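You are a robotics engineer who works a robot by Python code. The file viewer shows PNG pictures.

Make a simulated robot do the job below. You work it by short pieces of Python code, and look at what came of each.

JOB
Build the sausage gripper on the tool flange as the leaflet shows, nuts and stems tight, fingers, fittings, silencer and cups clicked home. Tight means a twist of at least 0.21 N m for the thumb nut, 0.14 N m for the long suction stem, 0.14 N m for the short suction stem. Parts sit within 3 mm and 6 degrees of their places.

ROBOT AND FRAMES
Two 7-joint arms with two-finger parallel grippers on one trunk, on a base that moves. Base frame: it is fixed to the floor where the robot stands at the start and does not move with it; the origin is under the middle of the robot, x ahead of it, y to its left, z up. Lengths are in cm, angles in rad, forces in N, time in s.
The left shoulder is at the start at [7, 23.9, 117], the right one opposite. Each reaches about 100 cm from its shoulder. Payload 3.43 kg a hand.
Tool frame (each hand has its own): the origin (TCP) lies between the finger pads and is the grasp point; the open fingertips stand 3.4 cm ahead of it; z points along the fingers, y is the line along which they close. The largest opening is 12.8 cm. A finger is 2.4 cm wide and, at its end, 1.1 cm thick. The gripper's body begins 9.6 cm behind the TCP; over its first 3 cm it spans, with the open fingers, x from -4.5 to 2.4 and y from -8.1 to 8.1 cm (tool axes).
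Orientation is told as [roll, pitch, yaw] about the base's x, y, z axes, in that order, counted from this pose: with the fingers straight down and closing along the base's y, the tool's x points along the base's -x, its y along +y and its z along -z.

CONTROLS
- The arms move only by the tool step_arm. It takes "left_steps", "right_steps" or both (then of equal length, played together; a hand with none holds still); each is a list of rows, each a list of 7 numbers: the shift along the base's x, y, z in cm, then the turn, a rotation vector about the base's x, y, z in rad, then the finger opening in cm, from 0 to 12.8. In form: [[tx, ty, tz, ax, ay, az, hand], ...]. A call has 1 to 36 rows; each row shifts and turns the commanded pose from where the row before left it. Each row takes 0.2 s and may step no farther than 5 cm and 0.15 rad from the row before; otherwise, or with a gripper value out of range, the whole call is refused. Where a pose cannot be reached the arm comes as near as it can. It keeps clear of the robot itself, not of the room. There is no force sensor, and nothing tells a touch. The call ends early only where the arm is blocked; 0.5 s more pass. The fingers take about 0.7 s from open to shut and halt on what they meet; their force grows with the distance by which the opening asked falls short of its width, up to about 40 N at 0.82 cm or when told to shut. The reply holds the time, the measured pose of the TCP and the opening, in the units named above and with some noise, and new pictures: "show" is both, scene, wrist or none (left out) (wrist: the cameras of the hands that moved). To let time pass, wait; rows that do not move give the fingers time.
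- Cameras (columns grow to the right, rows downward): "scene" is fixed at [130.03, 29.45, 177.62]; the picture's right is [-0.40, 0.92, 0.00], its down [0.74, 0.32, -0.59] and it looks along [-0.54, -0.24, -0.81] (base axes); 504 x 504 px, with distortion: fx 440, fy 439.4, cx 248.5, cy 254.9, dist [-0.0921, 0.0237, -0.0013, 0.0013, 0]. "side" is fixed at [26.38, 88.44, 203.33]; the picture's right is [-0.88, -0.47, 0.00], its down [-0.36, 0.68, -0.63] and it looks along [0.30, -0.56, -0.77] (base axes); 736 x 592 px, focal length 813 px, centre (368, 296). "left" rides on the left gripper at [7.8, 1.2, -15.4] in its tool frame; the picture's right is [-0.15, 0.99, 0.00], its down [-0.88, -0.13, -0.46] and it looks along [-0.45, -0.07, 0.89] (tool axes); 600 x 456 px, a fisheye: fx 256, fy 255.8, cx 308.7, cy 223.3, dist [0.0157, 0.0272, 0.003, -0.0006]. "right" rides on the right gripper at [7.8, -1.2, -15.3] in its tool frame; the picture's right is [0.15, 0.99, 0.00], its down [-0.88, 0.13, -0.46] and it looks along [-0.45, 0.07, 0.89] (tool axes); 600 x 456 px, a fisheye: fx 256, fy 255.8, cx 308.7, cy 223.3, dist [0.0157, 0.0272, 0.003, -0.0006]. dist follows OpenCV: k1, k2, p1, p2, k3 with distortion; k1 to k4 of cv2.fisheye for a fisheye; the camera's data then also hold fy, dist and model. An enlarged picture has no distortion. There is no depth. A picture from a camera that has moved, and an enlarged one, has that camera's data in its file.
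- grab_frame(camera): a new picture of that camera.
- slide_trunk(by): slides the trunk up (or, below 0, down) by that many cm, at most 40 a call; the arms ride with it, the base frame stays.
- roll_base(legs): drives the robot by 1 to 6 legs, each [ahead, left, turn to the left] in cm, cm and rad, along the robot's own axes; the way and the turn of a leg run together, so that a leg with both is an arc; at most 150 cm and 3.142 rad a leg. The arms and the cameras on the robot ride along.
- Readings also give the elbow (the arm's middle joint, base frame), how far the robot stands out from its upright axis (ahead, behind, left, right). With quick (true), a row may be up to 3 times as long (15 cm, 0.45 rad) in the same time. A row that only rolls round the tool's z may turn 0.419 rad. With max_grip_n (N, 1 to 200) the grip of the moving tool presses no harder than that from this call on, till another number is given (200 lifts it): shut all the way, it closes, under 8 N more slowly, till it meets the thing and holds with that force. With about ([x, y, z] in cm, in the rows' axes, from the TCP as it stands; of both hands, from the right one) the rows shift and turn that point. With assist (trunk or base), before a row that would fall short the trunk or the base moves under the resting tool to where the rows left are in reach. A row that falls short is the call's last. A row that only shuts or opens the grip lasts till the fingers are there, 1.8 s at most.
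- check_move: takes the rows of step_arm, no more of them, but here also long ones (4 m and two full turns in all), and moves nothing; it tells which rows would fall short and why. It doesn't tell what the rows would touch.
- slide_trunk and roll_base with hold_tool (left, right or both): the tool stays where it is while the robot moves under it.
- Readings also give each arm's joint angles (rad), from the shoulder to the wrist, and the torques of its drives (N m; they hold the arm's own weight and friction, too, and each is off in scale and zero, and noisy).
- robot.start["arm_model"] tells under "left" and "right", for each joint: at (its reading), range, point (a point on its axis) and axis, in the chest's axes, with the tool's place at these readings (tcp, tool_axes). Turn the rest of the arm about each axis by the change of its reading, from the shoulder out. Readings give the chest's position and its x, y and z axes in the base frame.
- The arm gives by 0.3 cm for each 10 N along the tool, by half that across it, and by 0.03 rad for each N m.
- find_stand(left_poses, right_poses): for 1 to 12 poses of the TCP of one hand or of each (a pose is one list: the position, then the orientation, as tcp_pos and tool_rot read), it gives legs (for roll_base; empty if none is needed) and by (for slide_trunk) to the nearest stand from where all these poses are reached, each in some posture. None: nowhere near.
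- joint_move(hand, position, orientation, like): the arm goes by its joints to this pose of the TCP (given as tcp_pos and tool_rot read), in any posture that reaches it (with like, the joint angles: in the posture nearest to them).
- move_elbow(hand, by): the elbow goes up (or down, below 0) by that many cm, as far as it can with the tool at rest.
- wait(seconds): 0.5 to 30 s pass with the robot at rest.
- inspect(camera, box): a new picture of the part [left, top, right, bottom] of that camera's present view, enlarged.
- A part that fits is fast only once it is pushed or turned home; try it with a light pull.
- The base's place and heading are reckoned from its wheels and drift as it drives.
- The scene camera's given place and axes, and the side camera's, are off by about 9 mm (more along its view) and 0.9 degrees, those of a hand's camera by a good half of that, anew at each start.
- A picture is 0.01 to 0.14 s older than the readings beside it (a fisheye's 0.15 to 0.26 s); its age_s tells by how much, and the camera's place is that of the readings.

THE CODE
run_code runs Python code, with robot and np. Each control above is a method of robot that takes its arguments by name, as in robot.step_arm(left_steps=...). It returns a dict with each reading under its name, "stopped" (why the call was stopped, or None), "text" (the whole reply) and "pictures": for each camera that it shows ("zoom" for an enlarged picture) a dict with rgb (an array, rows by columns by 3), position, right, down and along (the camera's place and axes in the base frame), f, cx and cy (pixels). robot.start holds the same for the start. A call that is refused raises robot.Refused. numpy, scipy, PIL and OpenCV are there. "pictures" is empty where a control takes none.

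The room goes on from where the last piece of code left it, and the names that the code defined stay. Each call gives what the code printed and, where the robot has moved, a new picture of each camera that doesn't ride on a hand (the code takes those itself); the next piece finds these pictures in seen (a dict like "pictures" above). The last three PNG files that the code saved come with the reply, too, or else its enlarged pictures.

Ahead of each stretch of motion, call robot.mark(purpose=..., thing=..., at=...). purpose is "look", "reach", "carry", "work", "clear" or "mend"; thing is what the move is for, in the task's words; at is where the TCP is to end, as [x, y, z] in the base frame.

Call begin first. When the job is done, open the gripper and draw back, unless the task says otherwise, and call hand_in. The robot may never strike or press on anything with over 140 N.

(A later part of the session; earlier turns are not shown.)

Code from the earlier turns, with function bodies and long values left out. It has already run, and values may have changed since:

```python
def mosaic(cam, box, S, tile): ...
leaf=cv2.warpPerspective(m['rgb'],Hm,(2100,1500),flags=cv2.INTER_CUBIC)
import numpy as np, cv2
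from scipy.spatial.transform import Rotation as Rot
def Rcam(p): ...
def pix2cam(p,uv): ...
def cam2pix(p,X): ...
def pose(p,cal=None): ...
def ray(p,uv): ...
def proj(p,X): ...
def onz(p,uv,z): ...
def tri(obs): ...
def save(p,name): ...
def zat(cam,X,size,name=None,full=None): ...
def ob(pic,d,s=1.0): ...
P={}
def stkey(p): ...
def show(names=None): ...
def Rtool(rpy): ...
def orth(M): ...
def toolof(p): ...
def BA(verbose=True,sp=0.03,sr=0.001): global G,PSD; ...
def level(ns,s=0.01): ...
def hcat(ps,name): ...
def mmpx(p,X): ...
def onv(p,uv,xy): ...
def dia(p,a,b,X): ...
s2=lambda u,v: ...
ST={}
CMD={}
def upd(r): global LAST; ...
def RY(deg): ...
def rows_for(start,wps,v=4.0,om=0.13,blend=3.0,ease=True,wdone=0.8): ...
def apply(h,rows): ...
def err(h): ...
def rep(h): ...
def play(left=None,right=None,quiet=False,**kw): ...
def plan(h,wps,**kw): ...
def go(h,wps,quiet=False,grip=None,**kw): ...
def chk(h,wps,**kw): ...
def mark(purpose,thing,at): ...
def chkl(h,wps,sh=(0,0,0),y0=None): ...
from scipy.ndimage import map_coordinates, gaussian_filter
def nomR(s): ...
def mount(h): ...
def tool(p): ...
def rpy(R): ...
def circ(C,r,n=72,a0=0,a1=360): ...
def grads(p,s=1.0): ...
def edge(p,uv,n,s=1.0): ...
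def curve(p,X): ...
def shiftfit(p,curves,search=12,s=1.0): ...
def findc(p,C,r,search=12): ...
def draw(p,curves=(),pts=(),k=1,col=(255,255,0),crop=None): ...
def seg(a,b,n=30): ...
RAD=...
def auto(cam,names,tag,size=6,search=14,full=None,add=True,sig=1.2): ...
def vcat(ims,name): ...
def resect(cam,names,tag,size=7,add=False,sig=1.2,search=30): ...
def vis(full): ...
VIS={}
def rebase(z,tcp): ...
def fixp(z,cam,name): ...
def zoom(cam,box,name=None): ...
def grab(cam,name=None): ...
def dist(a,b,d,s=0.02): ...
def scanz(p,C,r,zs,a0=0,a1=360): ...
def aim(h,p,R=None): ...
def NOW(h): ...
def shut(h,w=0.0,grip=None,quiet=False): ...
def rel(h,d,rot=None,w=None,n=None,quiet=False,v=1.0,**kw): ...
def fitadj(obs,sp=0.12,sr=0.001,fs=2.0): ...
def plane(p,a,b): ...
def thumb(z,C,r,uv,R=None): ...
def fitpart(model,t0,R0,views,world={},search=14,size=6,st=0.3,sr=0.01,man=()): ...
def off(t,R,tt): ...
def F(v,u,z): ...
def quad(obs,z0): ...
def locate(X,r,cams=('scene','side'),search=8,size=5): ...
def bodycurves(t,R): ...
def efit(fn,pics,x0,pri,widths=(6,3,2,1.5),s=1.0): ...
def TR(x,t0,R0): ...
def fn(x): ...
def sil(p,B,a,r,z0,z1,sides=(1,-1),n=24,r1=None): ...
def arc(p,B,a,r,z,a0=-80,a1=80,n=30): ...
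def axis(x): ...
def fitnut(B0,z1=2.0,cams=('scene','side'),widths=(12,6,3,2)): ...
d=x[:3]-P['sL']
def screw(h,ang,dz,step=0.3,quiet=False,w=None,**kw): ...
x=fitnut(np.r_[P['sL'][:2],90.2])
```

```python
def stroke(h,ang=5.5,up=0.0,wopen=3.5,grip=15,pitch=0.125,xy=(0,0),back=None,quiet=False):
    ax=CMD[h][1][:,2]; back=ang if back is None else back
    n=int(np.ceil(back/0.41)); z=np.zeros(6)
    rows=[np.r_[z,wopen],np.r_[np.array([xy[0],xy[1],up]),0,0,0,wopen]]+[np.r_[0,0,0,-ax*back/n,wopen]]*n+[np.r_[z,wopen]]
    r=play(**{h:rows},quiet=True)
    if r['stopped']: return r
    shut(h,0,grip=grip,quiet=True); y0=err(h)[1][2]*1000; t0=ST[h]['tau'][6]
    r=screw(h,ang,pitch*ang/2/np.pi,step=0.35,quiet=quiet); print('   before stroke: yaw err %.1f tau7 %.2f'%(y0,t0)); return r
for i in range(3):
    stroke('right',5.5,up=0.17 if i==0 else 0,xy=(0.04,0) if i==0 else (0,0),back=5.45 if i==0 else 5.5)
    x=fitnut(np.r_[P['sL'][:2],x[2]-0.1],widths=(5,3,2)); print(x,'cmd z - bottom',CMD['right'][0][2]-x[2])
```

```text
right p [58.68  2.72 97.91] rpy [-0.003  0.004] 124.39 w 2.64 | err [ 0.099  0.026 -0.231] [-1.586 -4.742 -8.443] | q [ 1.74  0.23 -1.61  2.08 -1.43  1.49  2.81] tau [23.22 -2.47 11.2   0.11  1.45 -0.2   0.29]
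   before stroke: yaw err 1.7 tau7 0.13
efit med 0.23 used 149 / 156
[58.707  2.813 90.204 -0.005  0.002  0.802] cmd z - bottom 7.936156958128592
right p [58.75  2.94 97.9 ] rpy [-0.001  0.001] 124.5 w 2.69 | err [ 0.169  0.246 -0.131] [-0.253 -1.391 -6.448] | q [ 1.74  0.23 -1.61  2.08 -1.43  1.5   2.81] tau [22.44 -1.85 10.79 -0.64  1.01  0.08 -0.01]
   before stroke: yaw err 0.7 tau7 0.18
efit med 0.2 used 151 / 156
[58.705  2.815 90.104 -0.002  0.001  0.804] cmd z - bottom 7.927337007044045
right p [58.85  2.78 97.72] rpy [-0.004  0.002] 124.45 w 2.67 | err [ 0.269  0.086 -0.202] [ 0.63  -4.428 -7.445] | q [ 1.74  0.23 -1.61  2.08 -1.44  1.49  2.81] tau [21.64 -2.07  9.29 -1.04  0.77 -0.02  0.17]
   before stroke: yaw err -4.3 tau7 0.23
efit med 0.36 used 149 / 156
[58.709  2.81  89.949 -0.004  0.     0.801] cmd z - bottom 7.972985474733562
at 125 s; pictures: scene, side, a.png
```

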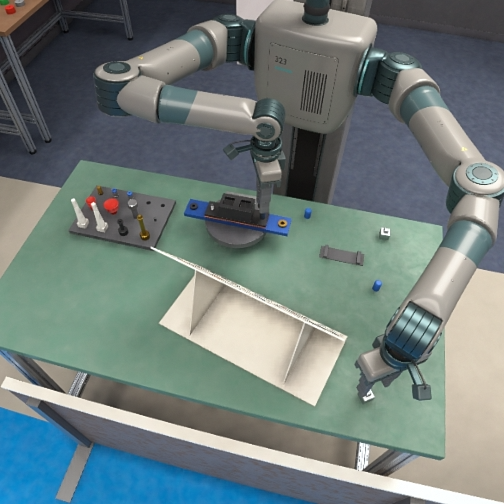

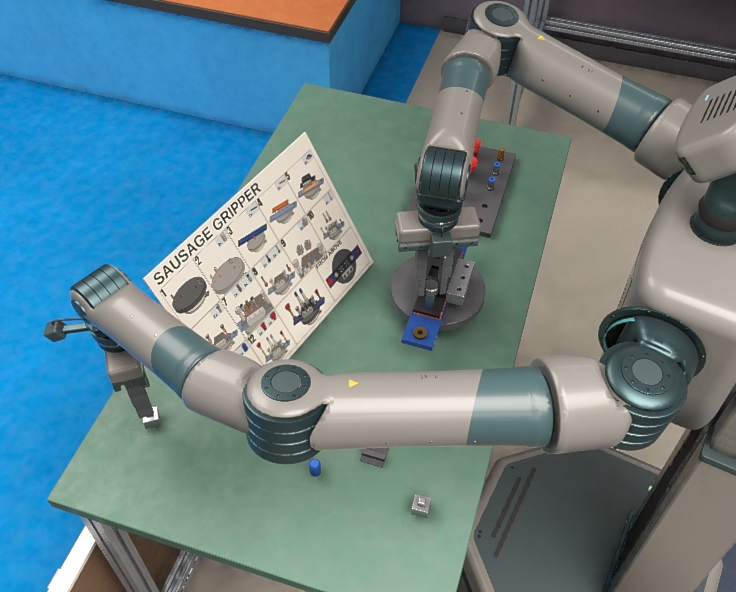

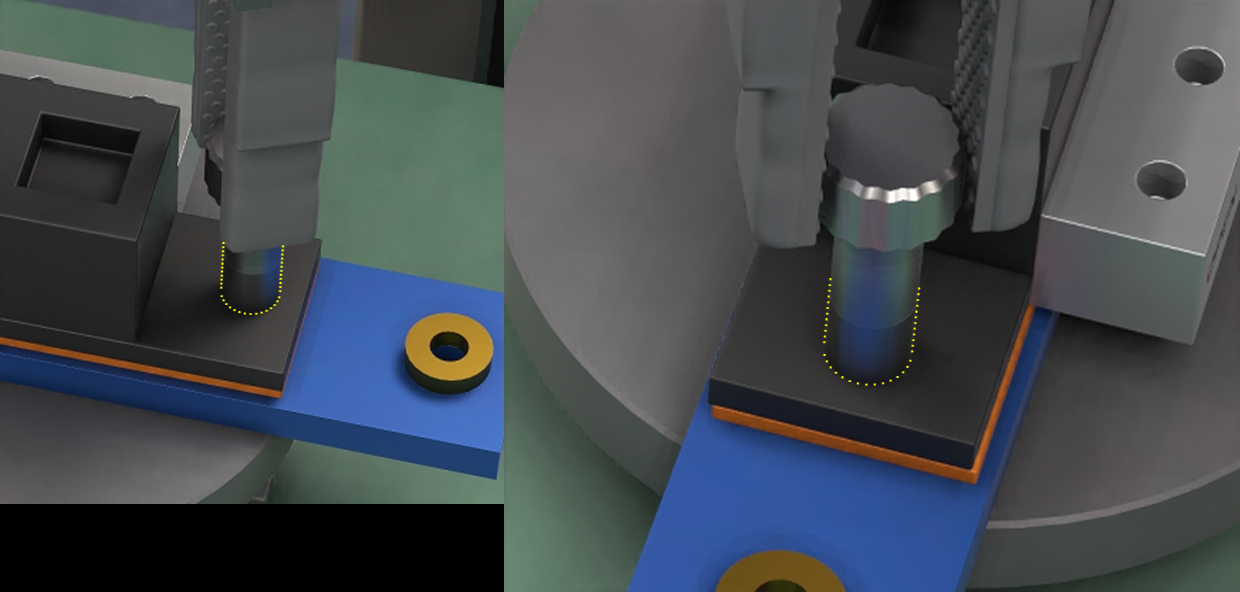

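```python
def screw(h,ang,dz,step=0.35,quiet=False,w=None,**kw):
    tail=[0.2,0.1,0.05] if ang>1.2 else []
    a=ang-sum(tail); n=int(np.ceil(a/step)); A=[a/n]*n+tail; ax=CMD[h][1][:,2]; w=CMD[h][2] if w is None else w
    return play(**{h:[np.r_[ax*dz*k/ang,ax*k,w] for k in A]},quiet=quiet,**kw)
stroke('right',5.5,up=0.1)
x=fitnut(np.r_[P['sL'][:2],x[2]-0.08],widths=(5,3,2)); print(x,'cmd z - bottom',CMD['right'][0][2]-x[2])
```

```text
right p [58.71  2.91 97.79] rpy [-0.003 -0.005] 124.68 w 2.68 | err [ 0.129  0.216 -0.122] [ 5.818  0.388 -3.456] | q [ 1.73  0.24 -1.61  2.08 -1.45  1.49  2.81] tau [23.54 -0.41  9.54 -0.87  1.43  0.87  0.53]
   before stroke: yaw err 0.7 tau7 0.23
efit med 0.24 used 152 / 156
[58.705  2.813 89.907  0.    -0.005  0.799] cmd z - bottom 8.005387564390716
at 136 s; pictures: scene, side, a.png
```

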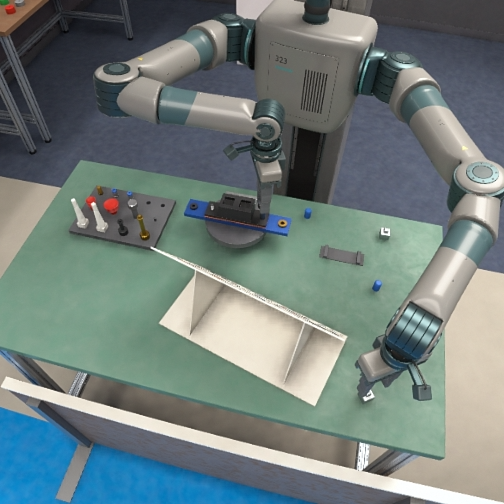

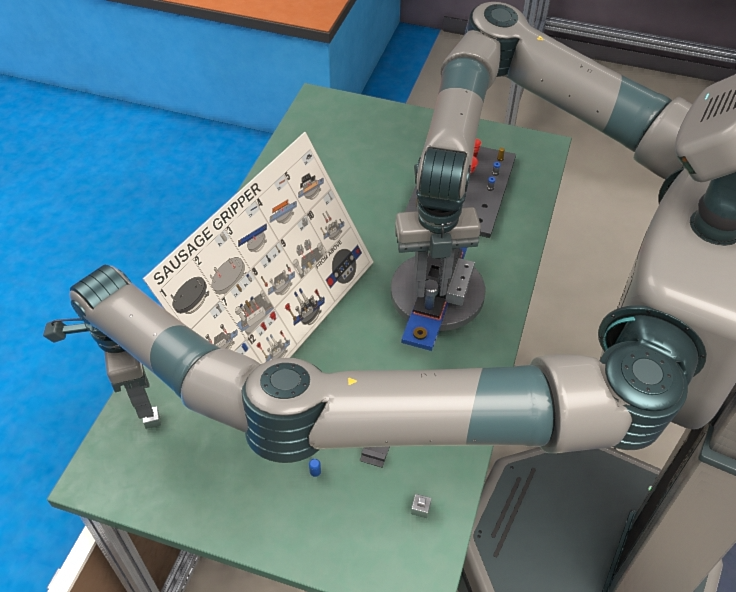

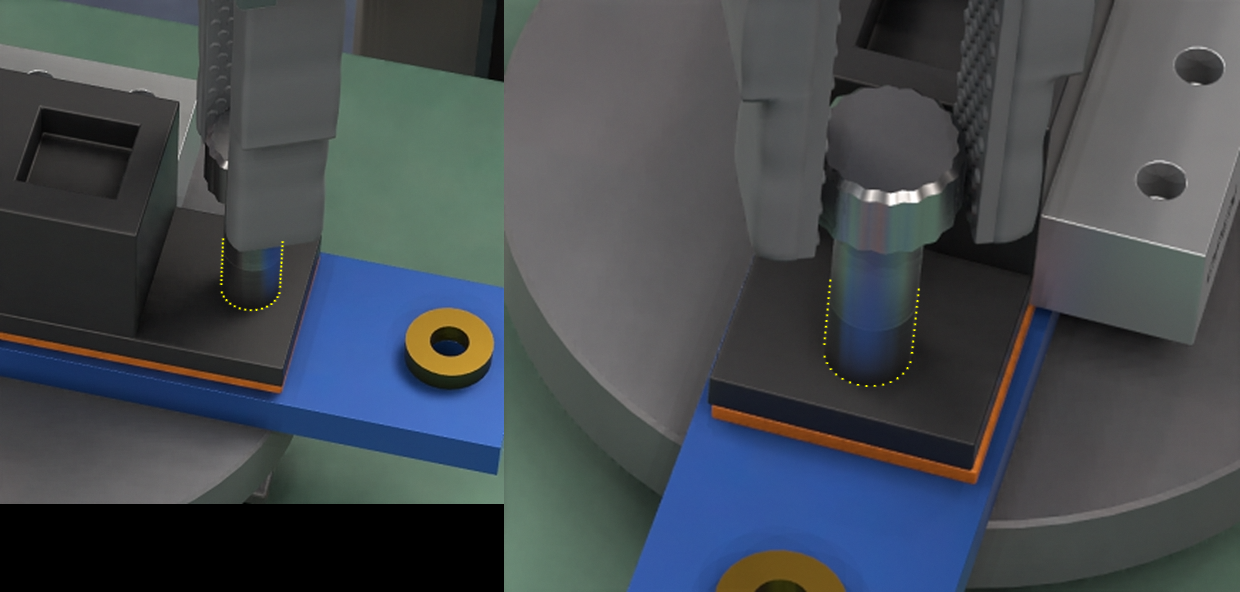

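```python
def taus(h,n=6):
    T=[];Y=[]
    for i in range(n):
        upd(robot.wait(seconds=0.5)); T.append(ST[h]['tau']);Y.append(err(h)[1][2]*1000)
    T=np.array(T); print('tau7',T[:,6],'mean',T.mean(0),'yaw err',np.round(Y,1)); return T.mean(0)
taus('right')
zr=zat('right',np.r_[P['sL'][:2],95.8],6,'nutA')
hcat([zr,zat('scene',np.r_[P['sL'][:2],90],4),zat('side',np.r_[P['sL'][:2],90],4)],'a.png')
```

```text
tau7 [0.46 0.36 0.34 0.45 0.33 0.35] mean [22.682 -0.203  9.537 -0.487  1.335  0.883  0.382] yaw err [-3.5 -5.5 -5.5 -5.5 -7.5 -7.5]
at 139 s; pictures: scene, side, a.png
```

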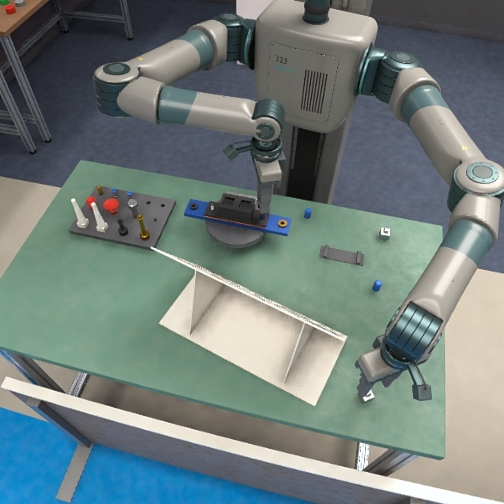

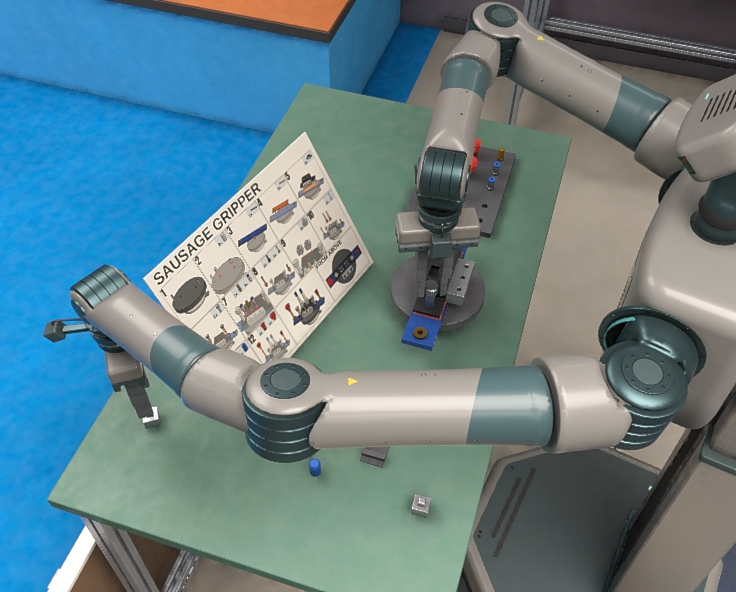

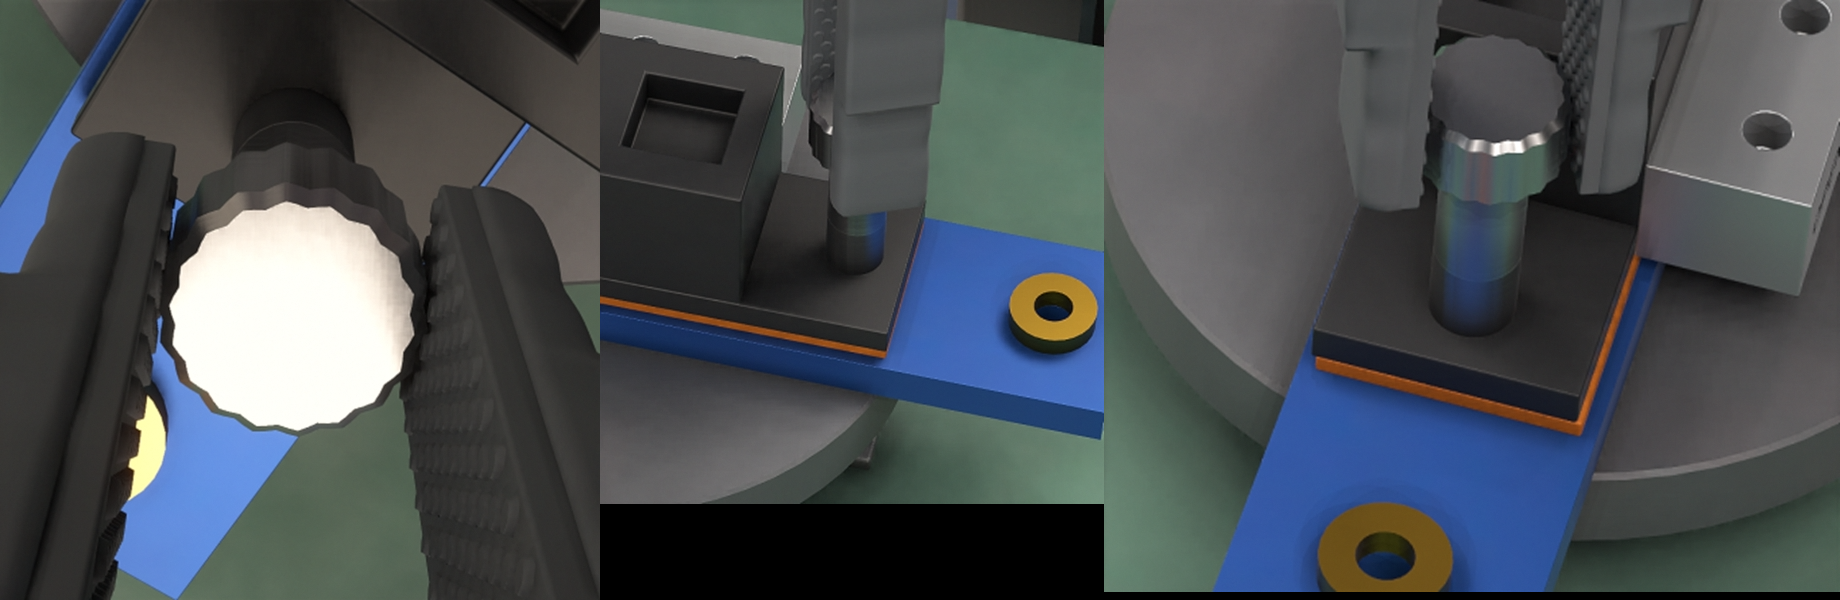

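```python
def flute(p,C,r0=1.12,r1=1.32,N=None):
    a=np.linspace(0,2*np.pi,360,endpoint=False); g=p['rgb'].astype(float).mean(2); S=0
    for r_ in np.linspace(r0,r1,6):
        uv=proj(p,np.array(C)+r_*np.c_[np.cos(a),np.sin(a),0*a]); S=S+map_coordinates(g,[uv[:,1],uv[:,0]],order=1)
    Fq=np.fft.rfft(S); N=N or 12+np.abs(Fq[12:26]).argmax(); return N,-np.angle(Fq[N])/N
def nutang(h,xy,z):
    p=zat(h,np.r_[xy[:2],z],6); C=np.r_[xy[:2],z]; uv,_=findc(p,C,1.21,30); C=onz(p,uv,z); return flute(p,C),p
a0,p0=nutang('right',P['sL'],95.85)
shut('right',0,grip=26,quiet=True)
screw('right',0.15,0,step=0.05)
a1,p1=nutang('right',P['sL'],95.85); print(a0,a1); taus('right',3)
hcat([p0,p1],'a.png')
```

```text
right p [58.73  2.89 97.79] rpy [-0.005 -0.007] 116.54 w 2.71 | err [ 0.149  0.196 -0.122] [ 8.493 -1.365  4.534] | q [ 1.73  0.24 -1.61  2.08 -1.45  1.48  2.95] tau [23.84 -0.24  9.85 -1.44  0.8   0.53  0.62]
(np.int64(18), np.float64(-0.06574376133126164)) (np.int64(18), np.float64(-0.09036764558455489))
tau7 [0.62 0.43 0.35] mean [23.023 -0.403  9.397 -1.053  0.67   0.597  0.467] yaw err [2.5 1.5 1.5]
at 142 s; pictures: scene, side, a.png
```

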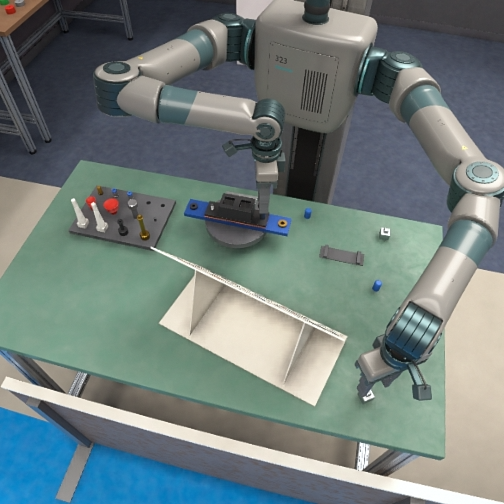

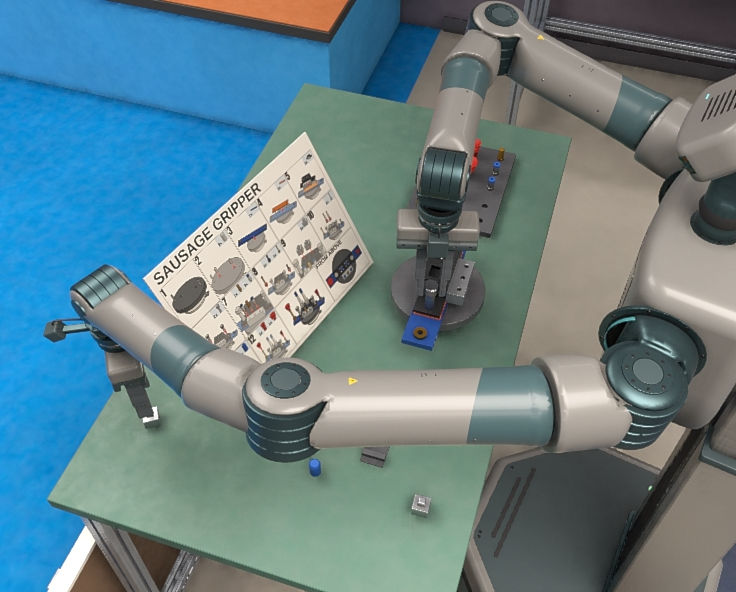

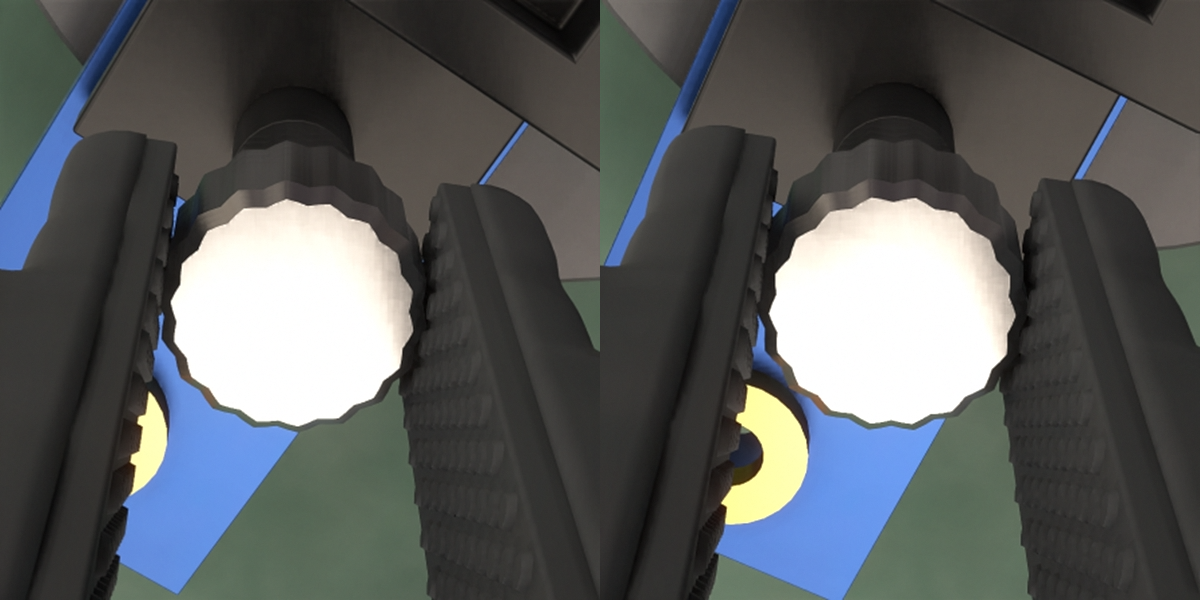

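```python
src=open('lib4.py').read(); src=src[src.index('def rows_for('):src.index('def apply(')].replace("max()<0.149","max()<max(0.149,om*1.15)"); exec(src)
c=CMD['right'][0]; mark('clear','thumb nut',c+[0,0,4]); shut('right',3.8,quiet=True)
tg=np.r_[P['n2'][:2],91.5]; mark('reach','second thumb nut',tg)
wp=[(np.r_[c[:2],102.5],-225,4.0),(np.r_[tg[:2]+[-1,4],101],-100,4.2),(np.r_[tg[:2],96],-80,4.2),(tg-[0.05,0.05,0],-80,4.2)]
try: go('right',wp,om=0.22,blend=2)
except robot.Refused as e: print(e); go('right',wp,om=0.125,blend=2)
a=resect('right','n2 f1 f2 cupL K','R13');print(tg)
hcat([zat('right',P['n2'],7),grab('right')],'a.png');save(a,'b.png')
```

```text
row 2 steps farther than a row can; nothing moved
right p [ 67.97 -32.56  91.25] rpy [-0.002  0.002] -80.27 w 4.18 | err [-0.044  0.093 -0.25 ] [ 1.628  2.313 -4.735] | q [ 1.44  1.03 -1.46  2.03 -1.63  1.6  -0.74] tau [19.79 -0.04 11.03 -0.8   0.08  0.29  0.16]
R13 adj [ 0.015 -0.012  0.017  0.049  0.024  0.117] res {'n2': 0.3, 'f1': 5.0, 'f2': 1.1, 'cupL': 3.7, 'K': 4.6}
 vision tcp [ 67.983 -32.552  91.229] rpy [-3.483  2.371] -80.26 | -cmd [-0.031  0.101 -0.271] [ 1.738  3.837 -4.472] | -read [ 0.013  0.008 -0.021] | -cam [ 0.013  0.008 -0.021]
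[ 68.064 -32.603  91.5  ]
at 149 s; pictures: scene, side, a.png, b.png
```

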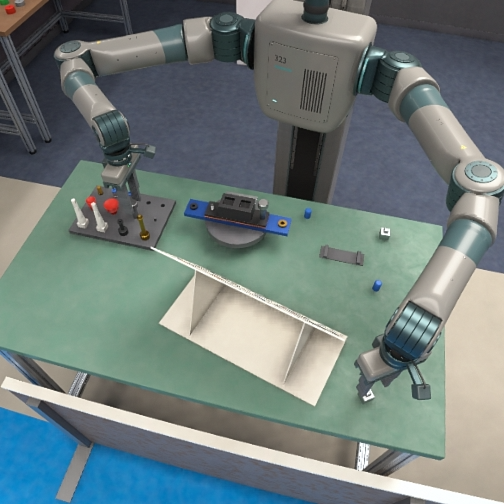

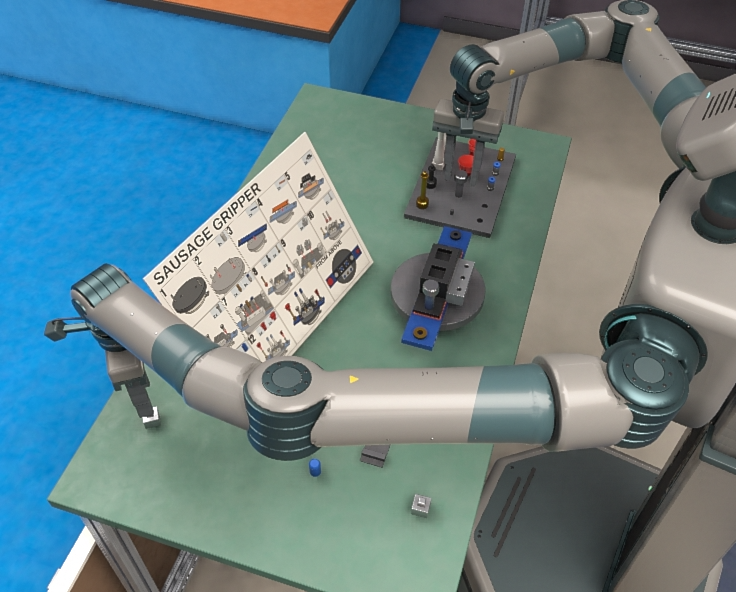

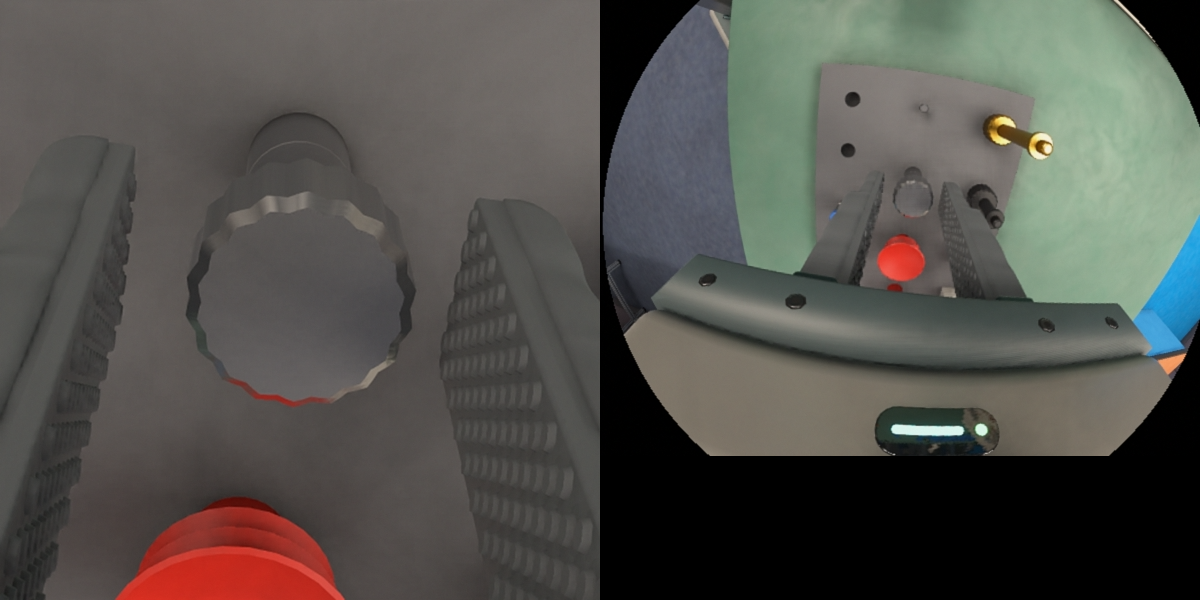

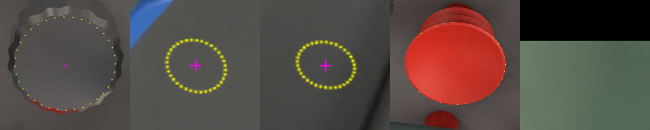

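```python
P['T1'],a=locate(np.r_[P['d1'][:2],83.35],.665);P['T2'],b=locate(np.r_[P['d2'][:2],83.35],.665,cams=('side','right'));RAD.update(T1=.665,T2=.665)
c_=resect('right','n2 T1 T2 cupL','R13'); hcat([a,b,c_],'t.png')
zat('right',P['stL']-[0,0,4],10,'R13_stL');zat('right',P['stS']-[0,0,3],8,'R13_stS')
p,R=aim('right',np.r_[P['n2'][:2],91.38])
go('right',[(p,None,3.5)],quiet=True); shut('right',0,grip=25)
c=CMD['right'][0]; tg=np.r_[P['sR'][:2],91.31+0.5+8.0]; e=np.array([0.1,0.12,0])
mark('carry','second thumb nut',tg)
wp=[(c+[0,0,6],None,None),(np.r_[c[:2]+[-2,5],103],-30,None),(np.r_[tg[:2],103]-e,65,None),(tg-e,65,None)]
print(chk('right',wp)); go('right',wp,v=3.5,om=0.128,blend=2)
a=resect('right','M1p M2p K T1 T2','R14'); t,R=VIS['right']
x=fitnut(t+R@[0,-0.05,7.95],cams=('scene','side')); print(x,'off',x[:3]-P['sR'],'in tool',R.T@(x[:3]-t))
hcat([grab('right'),draw(zat('right',x[:3],6),[circ(x[:3],.8),circ(P['sR']-[0,0,1.45],.4)]),a],'b.png')
```

```text
located [ 61.081 -27.761  83.389] flange frame [ -2.993 -23.52   -4.13 ] miss [0.02 0.02]
located [ 61.869 -32.122  83.414] flange frame [ -2.977 -27.951  -4.105] miss [0.016 0.016]
R13 adj [-0.002 -0.009  0.025 -0.108 -0.085  0.221] res {'n2': 1.5, 'T1': 5.2, 'T2': 0.4, 'cupL': 2.1}
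 vision tcp [ 67.969 -32.566  91.224] rpy [-3.508  2.207] -80.26 | -cmd [-0.046  0.087 -0.276] [ 1.573  3.834 -4.614] | -read [-0.001 -0.006 -0.026] | -cam [-0.001 -0.006 -0.026]
right p [ 68.07 -32.69  91.4 ] rpy [-0.002 -0.005] -80.16 w 2.7 | err [-0.04   0.    -0.256] [-5.27   1.109 -2.742] | q [ 1.45  1.03 -1.46  2.03 -1.63  1.61 -0.74] tau [20.26 -0.24 10.9  -0.52  0.11  0.36  0.13]
every row is in reach
right p [ 61.18 -10.98  99.44] rpy [ 0.    -0.001] 64.63 w 2.7 | err [ 0.133  0.103 -0.37 ] [ 0.905 -0.426 -6.464] | q [ 1.59  0.58 -1.39  2.2  -1.45  1.71 -2.63] tau [23.25 -1.24 11.32 -2.19  0.09  0.24  0.19]
R14 adj [ 0.024 -0.04  -0.069  0.274 -0.127  0.602] res {'M1p': 0.7, 'M2p': 0.3, 'K': 1.8, 'T1': 1.6, 'T2': 9.5}
 vision tcp [ 61.138 -11.041  99.481] rpy [ 0.083 -2.235] 64.76 | -cmd [ 0.091  0.042 -0.329] [ 2.059 -0.873 -4.253] | -read [-0.042 -0.061  0.041] | -cam [-0.042 -0.061  0.041]
efit med 0.2 used 149 / 156
[ 61.134 -11.075  91.506  -0.001  -0.001   0.796] off [-0.013 -0.111  0.192] in tool [ 0.05  -0.011  7.975]
at 157 s; pictures: scene, side, t.png, a.png, b.png
```

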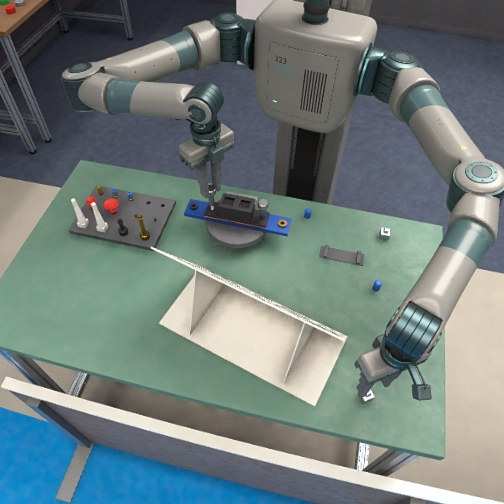

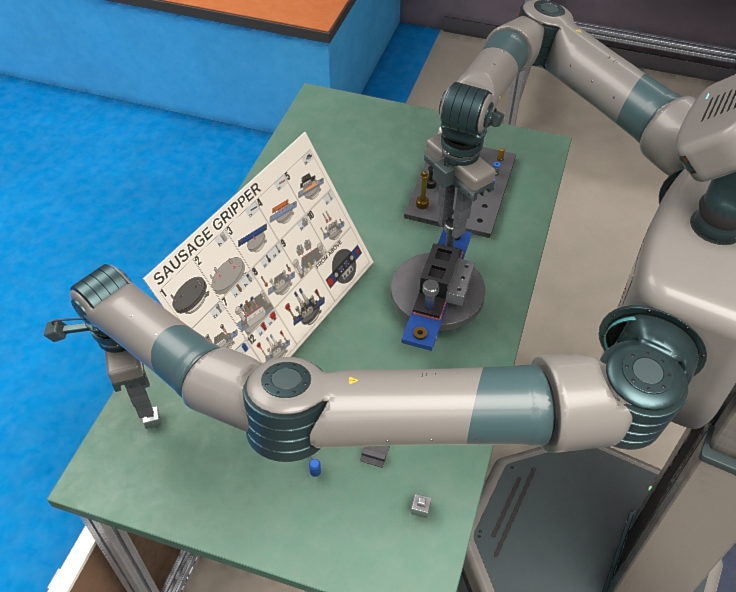

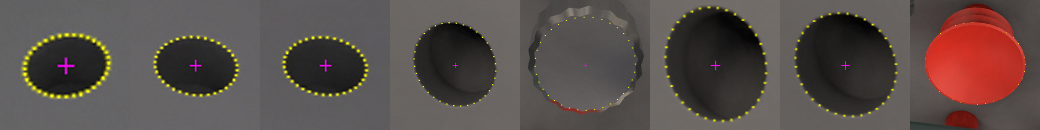

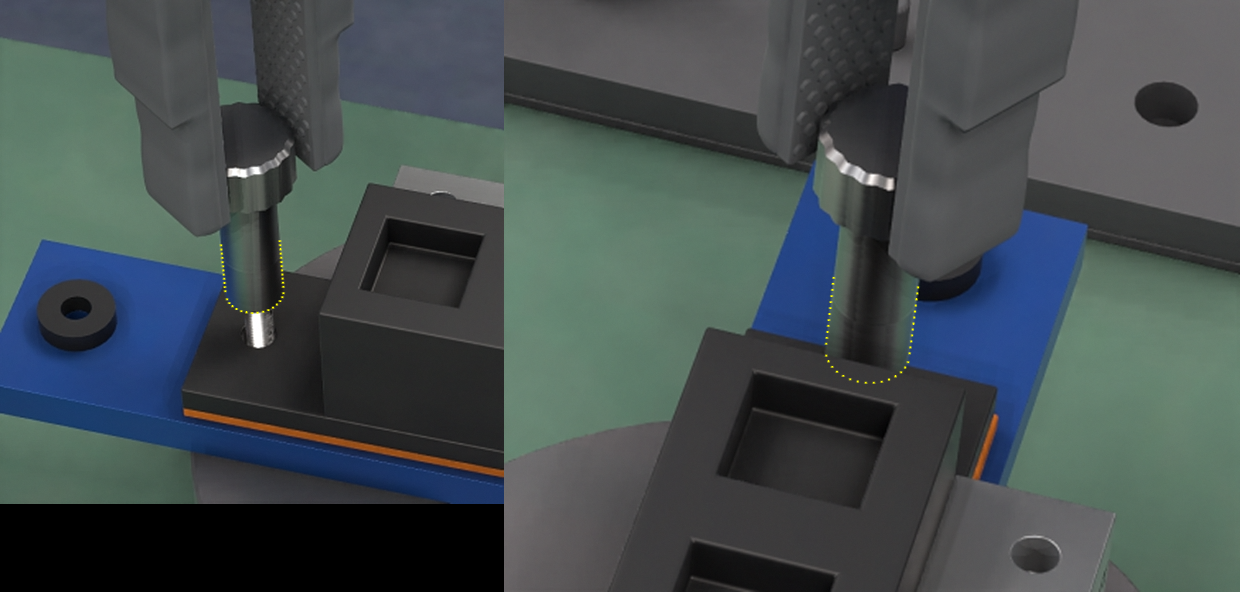

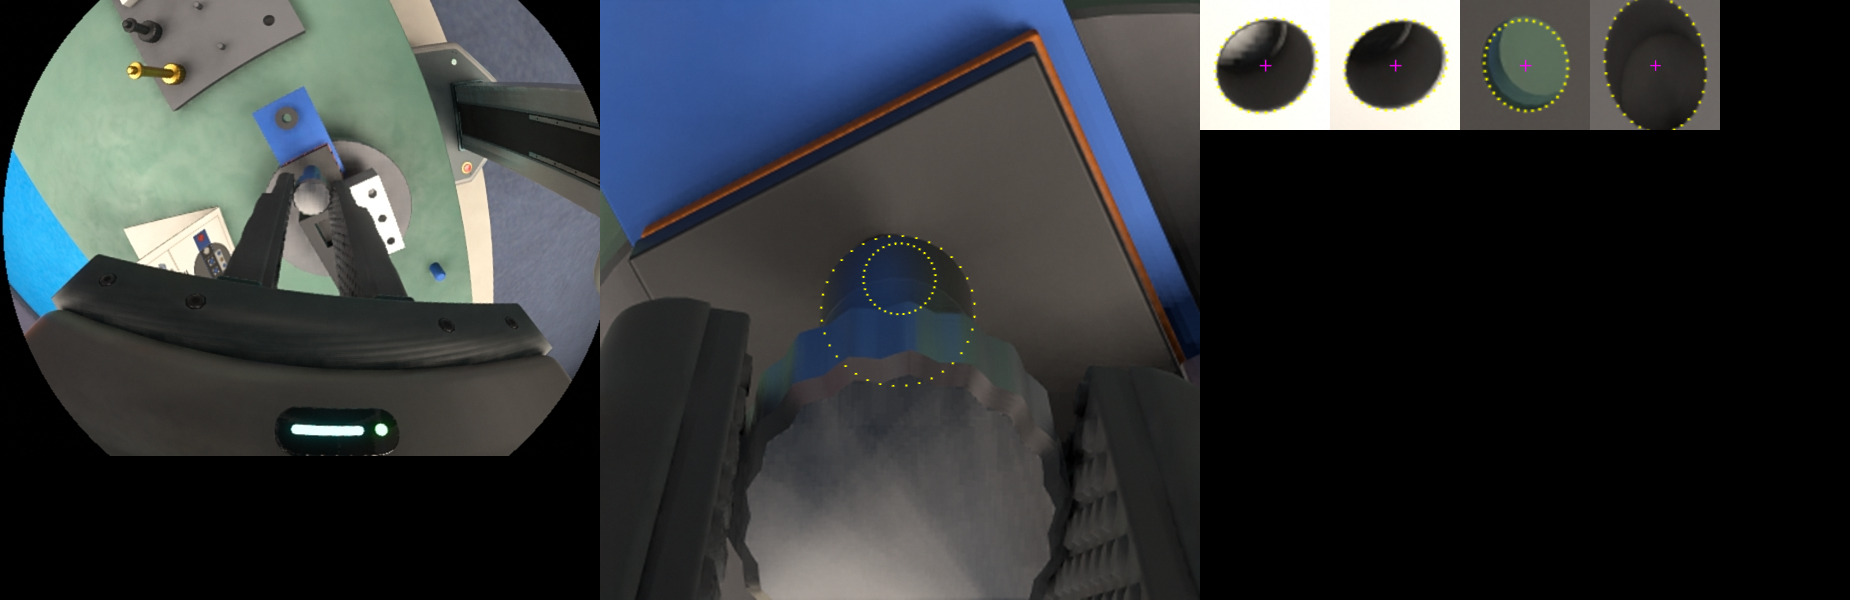

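```python
def rebaseC(h,dp=(0,0,0),dr=(0,0,0)):
    p,R,w=CMD[h]; CMD[h]=(p+np.array(dp),Rot.from_rotvec(dr).as_matrix()@R,w)
rebaseC('right',(0.08,0.08,-0.3),(0,0,-0.005))
d=x[:3]-P['sR']; mark('work','second thumb nut',np.r_[P['sR'][:2],98.3])
play(right=[[-d[0],-d[1],-0.08,0,0,0,0],[0,0,-0.35,0,0,0,0],[0,0,-0.45,0,0,0,0],[0,0,-0.35,0,0,0,0]])
def nutz(xy,z):
    p=zat('scene',np.r_[xy[:2],z+1.5],6)
    fn=lambda x:[sil(p,x[:3],axis(x),.8,0.1,2)+[arc(p,x[:3],axis(x),.8,0)]]
    x=efit(fn,[p],np.r_[xy[:2],z,0,0],[.015,.015,.3,.004,.004],(6,3,2)); save(draw(p,fn(x)[0]),'a.png'); print('nut bottom',x[:3],'cmd z - bottom',CMD['right'][0][2]-x[2]); return x[2]
z=nutz(P['sR'],90.42)
if z<90.55:
    screw('right',5.45,0.12); z=nutz(P['sR'],z-0.1)
```

```text
right p [ 61.13 -10.96  98.42] rpy [-0.001 -0.003] 64.74 w 2.7 | err [-0.01  -0.068  0.14 ] [ 2.286 -2.185  0.534] | q [ 1.57  0.58 -1.4   2.22 -1.48  1.7  -2.63] tau [21.24 -1.33  9.14 -0.65  1.11  0.32  0.19]
efit med 0.25 used 72 / 78
nut bottom [ 61.157 -10.981  90.433] cmd z - bottom 7.847403987300197
right p [ 61.24 -10.98  98.24] rpy [-0.001 -0.006] 112.47 w 2.7 | err [ 0.1   -0.088  0.08 ] [5.927 1.368 0.348] | q [ 1.74  0.59 -1.61  2.21 -1.44  1.52  2.8 ] tau [21.64 -2.66  9.71 -0.74  1.04  0.37  0.2 ]
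efit med 0.43 used 74 / 78
nut bottom [ 61.157 -10.981  90.318] cmd z - bottom 7.84225365666336
at 162 s; pictures: scene, side, a.png
```

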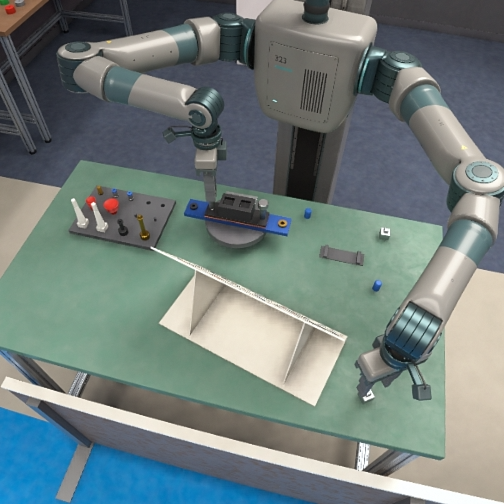

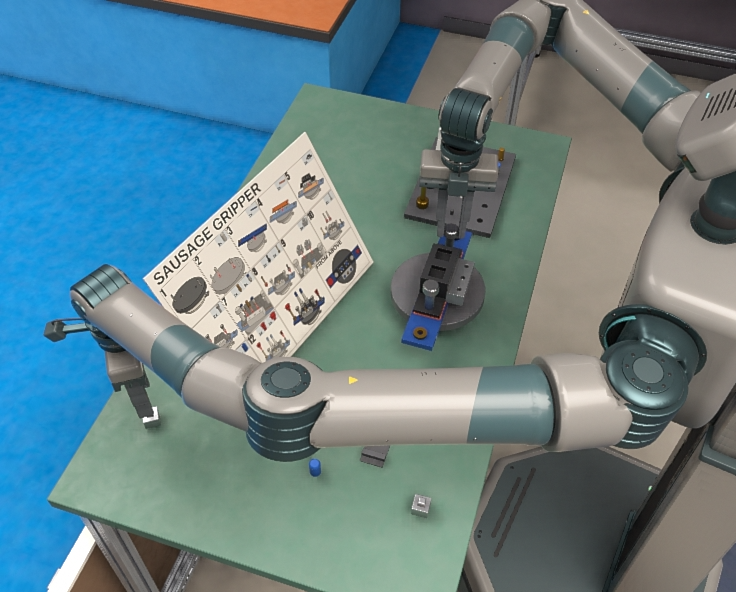

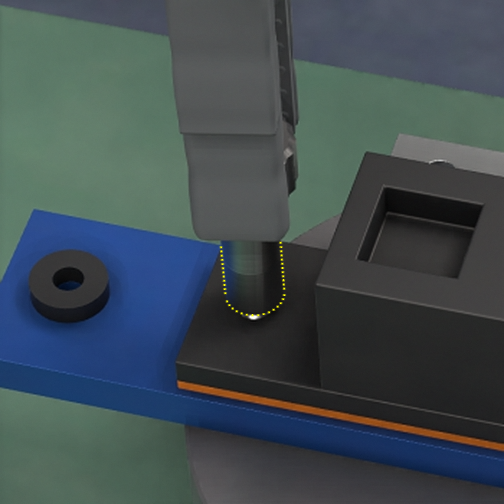

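```python
for i in range(3):
    r=stroke('right',5.5,up=0.15 if i==0 else 0,back=5.5,grip=20)
    z=nutz(P['sR'],z-0.1)
    if r['stopped']: break
else:
    stroke('right',2.8,up=0.05,back=5.5,grip=26); z=nutz(P['sR'],z-0.05); print(nutang('right',P['sR'],95.85)[0])
```

```text
right p [ 61.19 -11.    98.12] rpy [-0.001 -0.002] 112.47 w 2.64 | err [ 0.05  -0.108 -0.081] [ 2.23 -0.16  0.35] | q [ 1.67  0.58 -1.55  2.22 -1.47  1.58  2.81] tau [22.48 -2.39 10.83  0.01  1.33 -0.03  0.25]
   before stroke: yaw err 5.5 tau7 0.07
efit med 0.52 used 76 / 78
nut bottom [ 61.156 -10.979  90.17 ] cmd z - bottom 8.031050050910508
right p [ 61.26 -10.92  98.08] rpy [ 0.002 -0.002] 112.82 w 2.7 | err [ 0.12  -0.028 -0.011] [1.076 2.616 6.353] | q [ 1.67  0.58 -1.55  2.21 -1.47  1.58  2.8 ] tau [21.86 -2.11  9.5  -0.3   1.05  0.38  0.23]
   before stroke: yaw err 1.5 tau7 0.09
efit med 0.46 used 77 / 78
nut bottom [ 61.157 -10.98   89.943] cmd z - bottom 8.148240276875171
right p [ 61.2  -10.94  98.03] rpy [-0.001 -0.001] 112.59 w 2.64 | err [ 0.06  -0.048  0.048] [ 1.307 -0.541  2.35 ] | q [ 1.68  0.58 -1.57  2.21 -1.46  1.57  2.8 ] tau [20.24 -2.81  8.71 -0.45  1.32 -0.12  0.24]
   before stroke: yaw err 8.5 tau7 0.00
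efit med 0.55 used 78 / 78
nut bottom [ 61.155 -10.979  89.917] cmd z - bottom 8.06432381961325
right p [ 61.16 -10.96  97.86] rpy [-0.003 -0.004] -92.48 w 2.69 | err [ 0.02  -0.068 -0.116] [-3.856  3.183  6.53 ] | q [ 1.62  0.58 -1.48  2.21 -1.47  1.65  0.11] tau [23.03 -1.59 10.27 -0.35  1.04  0.2   0.3 ]
   before stroke: yaw err 6.5 tau7 0.26
efit med 0.22 used 78 / 78
nut bottom [ 61.155 -10.978  89.903] cmd z - bottom 8.07268945875171
(np.int64(14), np.float64(-0.22251117279643395))
at 197 s; pictures: scene, side, a.png
```

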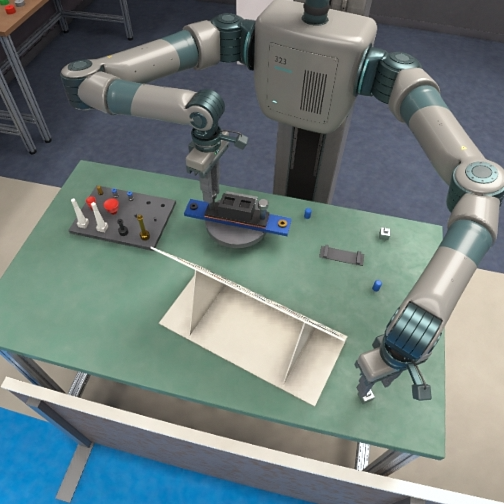

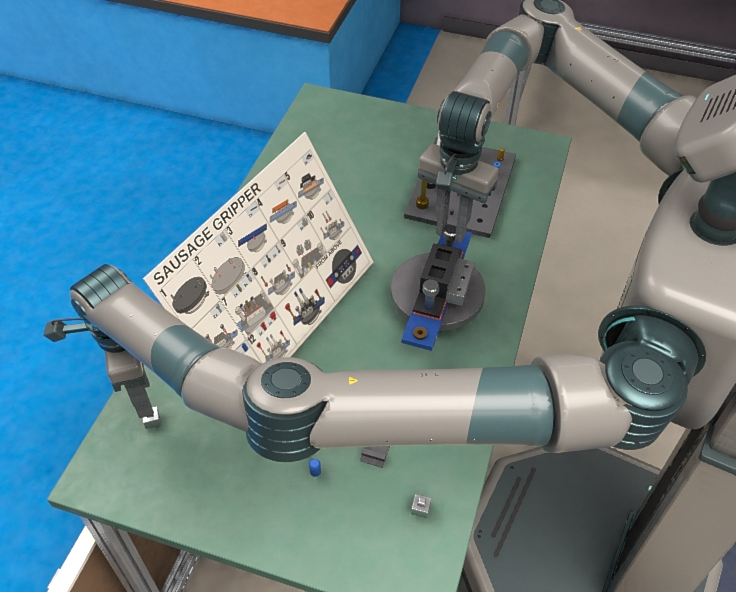

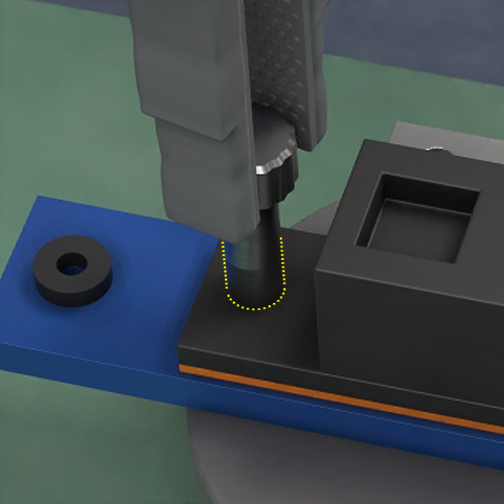

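```python
def handshot(h,q=(0,0,2.0),size=5):
    f=grab(h); t,R=tool(f); return zat(h,t+R@np.array(q),size,None,f)
p0=handshot('right'); screw('right',0.8,0.015,step=0.16); p1=handshot('right'); hcat([p0,p1],'a.png')
```

```text
right p [ 61.18 -10.95  97.85] rpy [ 0.001 -0.003] -137.85 w 2.69 | err [ 0.04  -0.058 -0.111] [-2.743  1.573 14.537] | q [ 1.64  0.58 -1.5   2.21 -1.47  1.62  0.9 ] tau [22.7  -2.38 10.35 -0.59  1.44 -0.05  0.67]
at 199 s; pictures: scene, side, a.png
```

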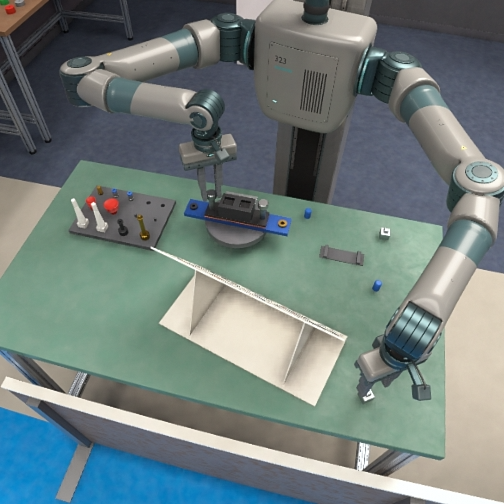

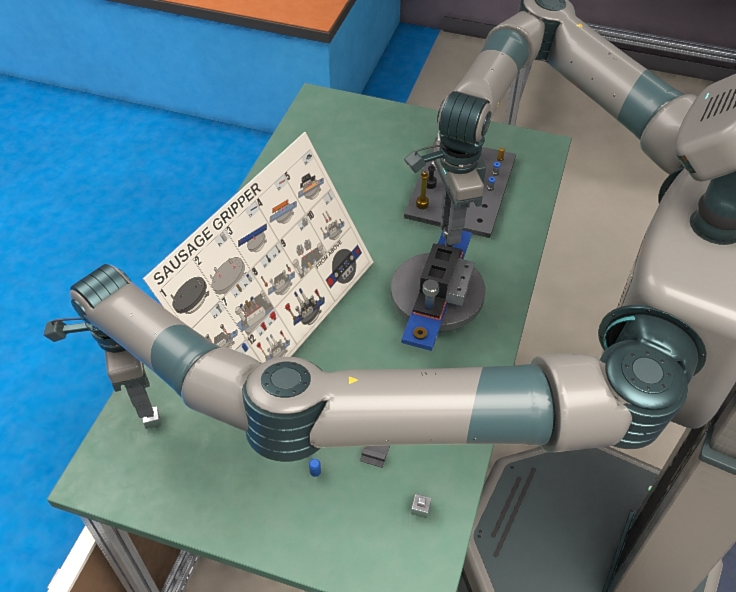

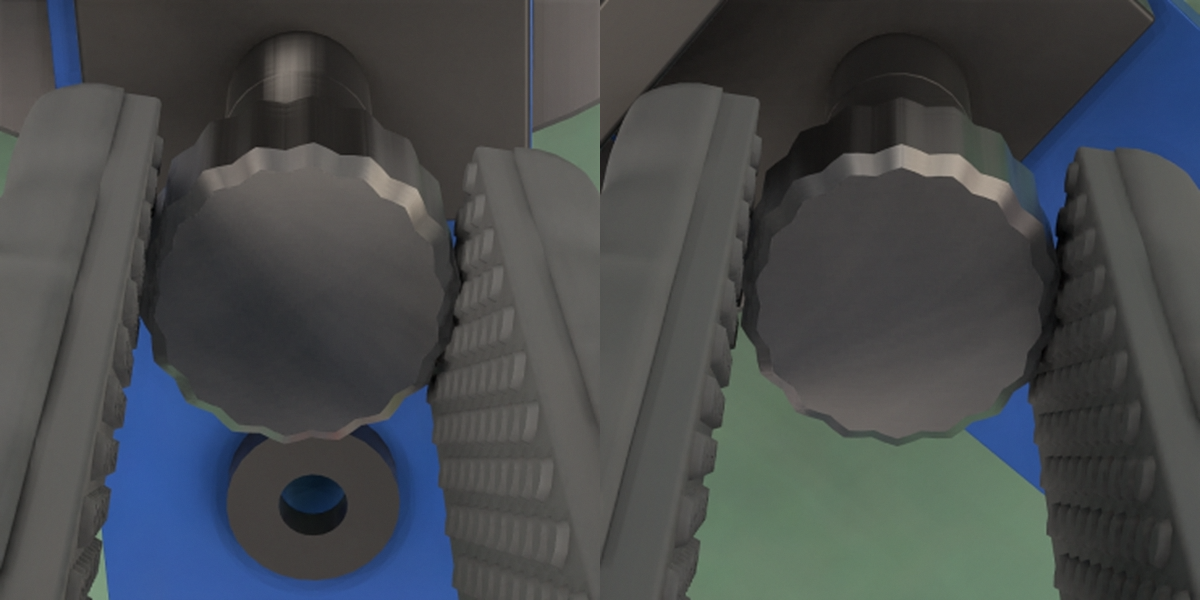

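```python
taus('right',3); show('f1 f2 sil')
hcat([zat('side',P['f1']-[0,0,1.5],4,'D15_f1'),zat('side',P['sil']-[0,0,1.5],4,'D15_sil')],'a.png')
save(cv2.resize(leaf[640:1050,440:820],None,fx=2.2,fy=2.2,interpolation=cv2.INTER_CUBIC),'b.png')
```

```text
tau7 [0.63 0.49 0.47] mean [22.217 -2.19  10.847 -0.497  1.55  -0.037  0.53 ] yaw err [12.5 10.5 10.5]
f1 [ 62.823 -37.597  86.131] [0.06  0.057 0.123]
f2 [ 63.693 -42.535  86.139] [0.063 0.066 0.124]
sil [ 64.573 -47.439  86.286] [0.08  0.096 0.138]
at 201 s; pictures: scene, side, a.png, b.png
```

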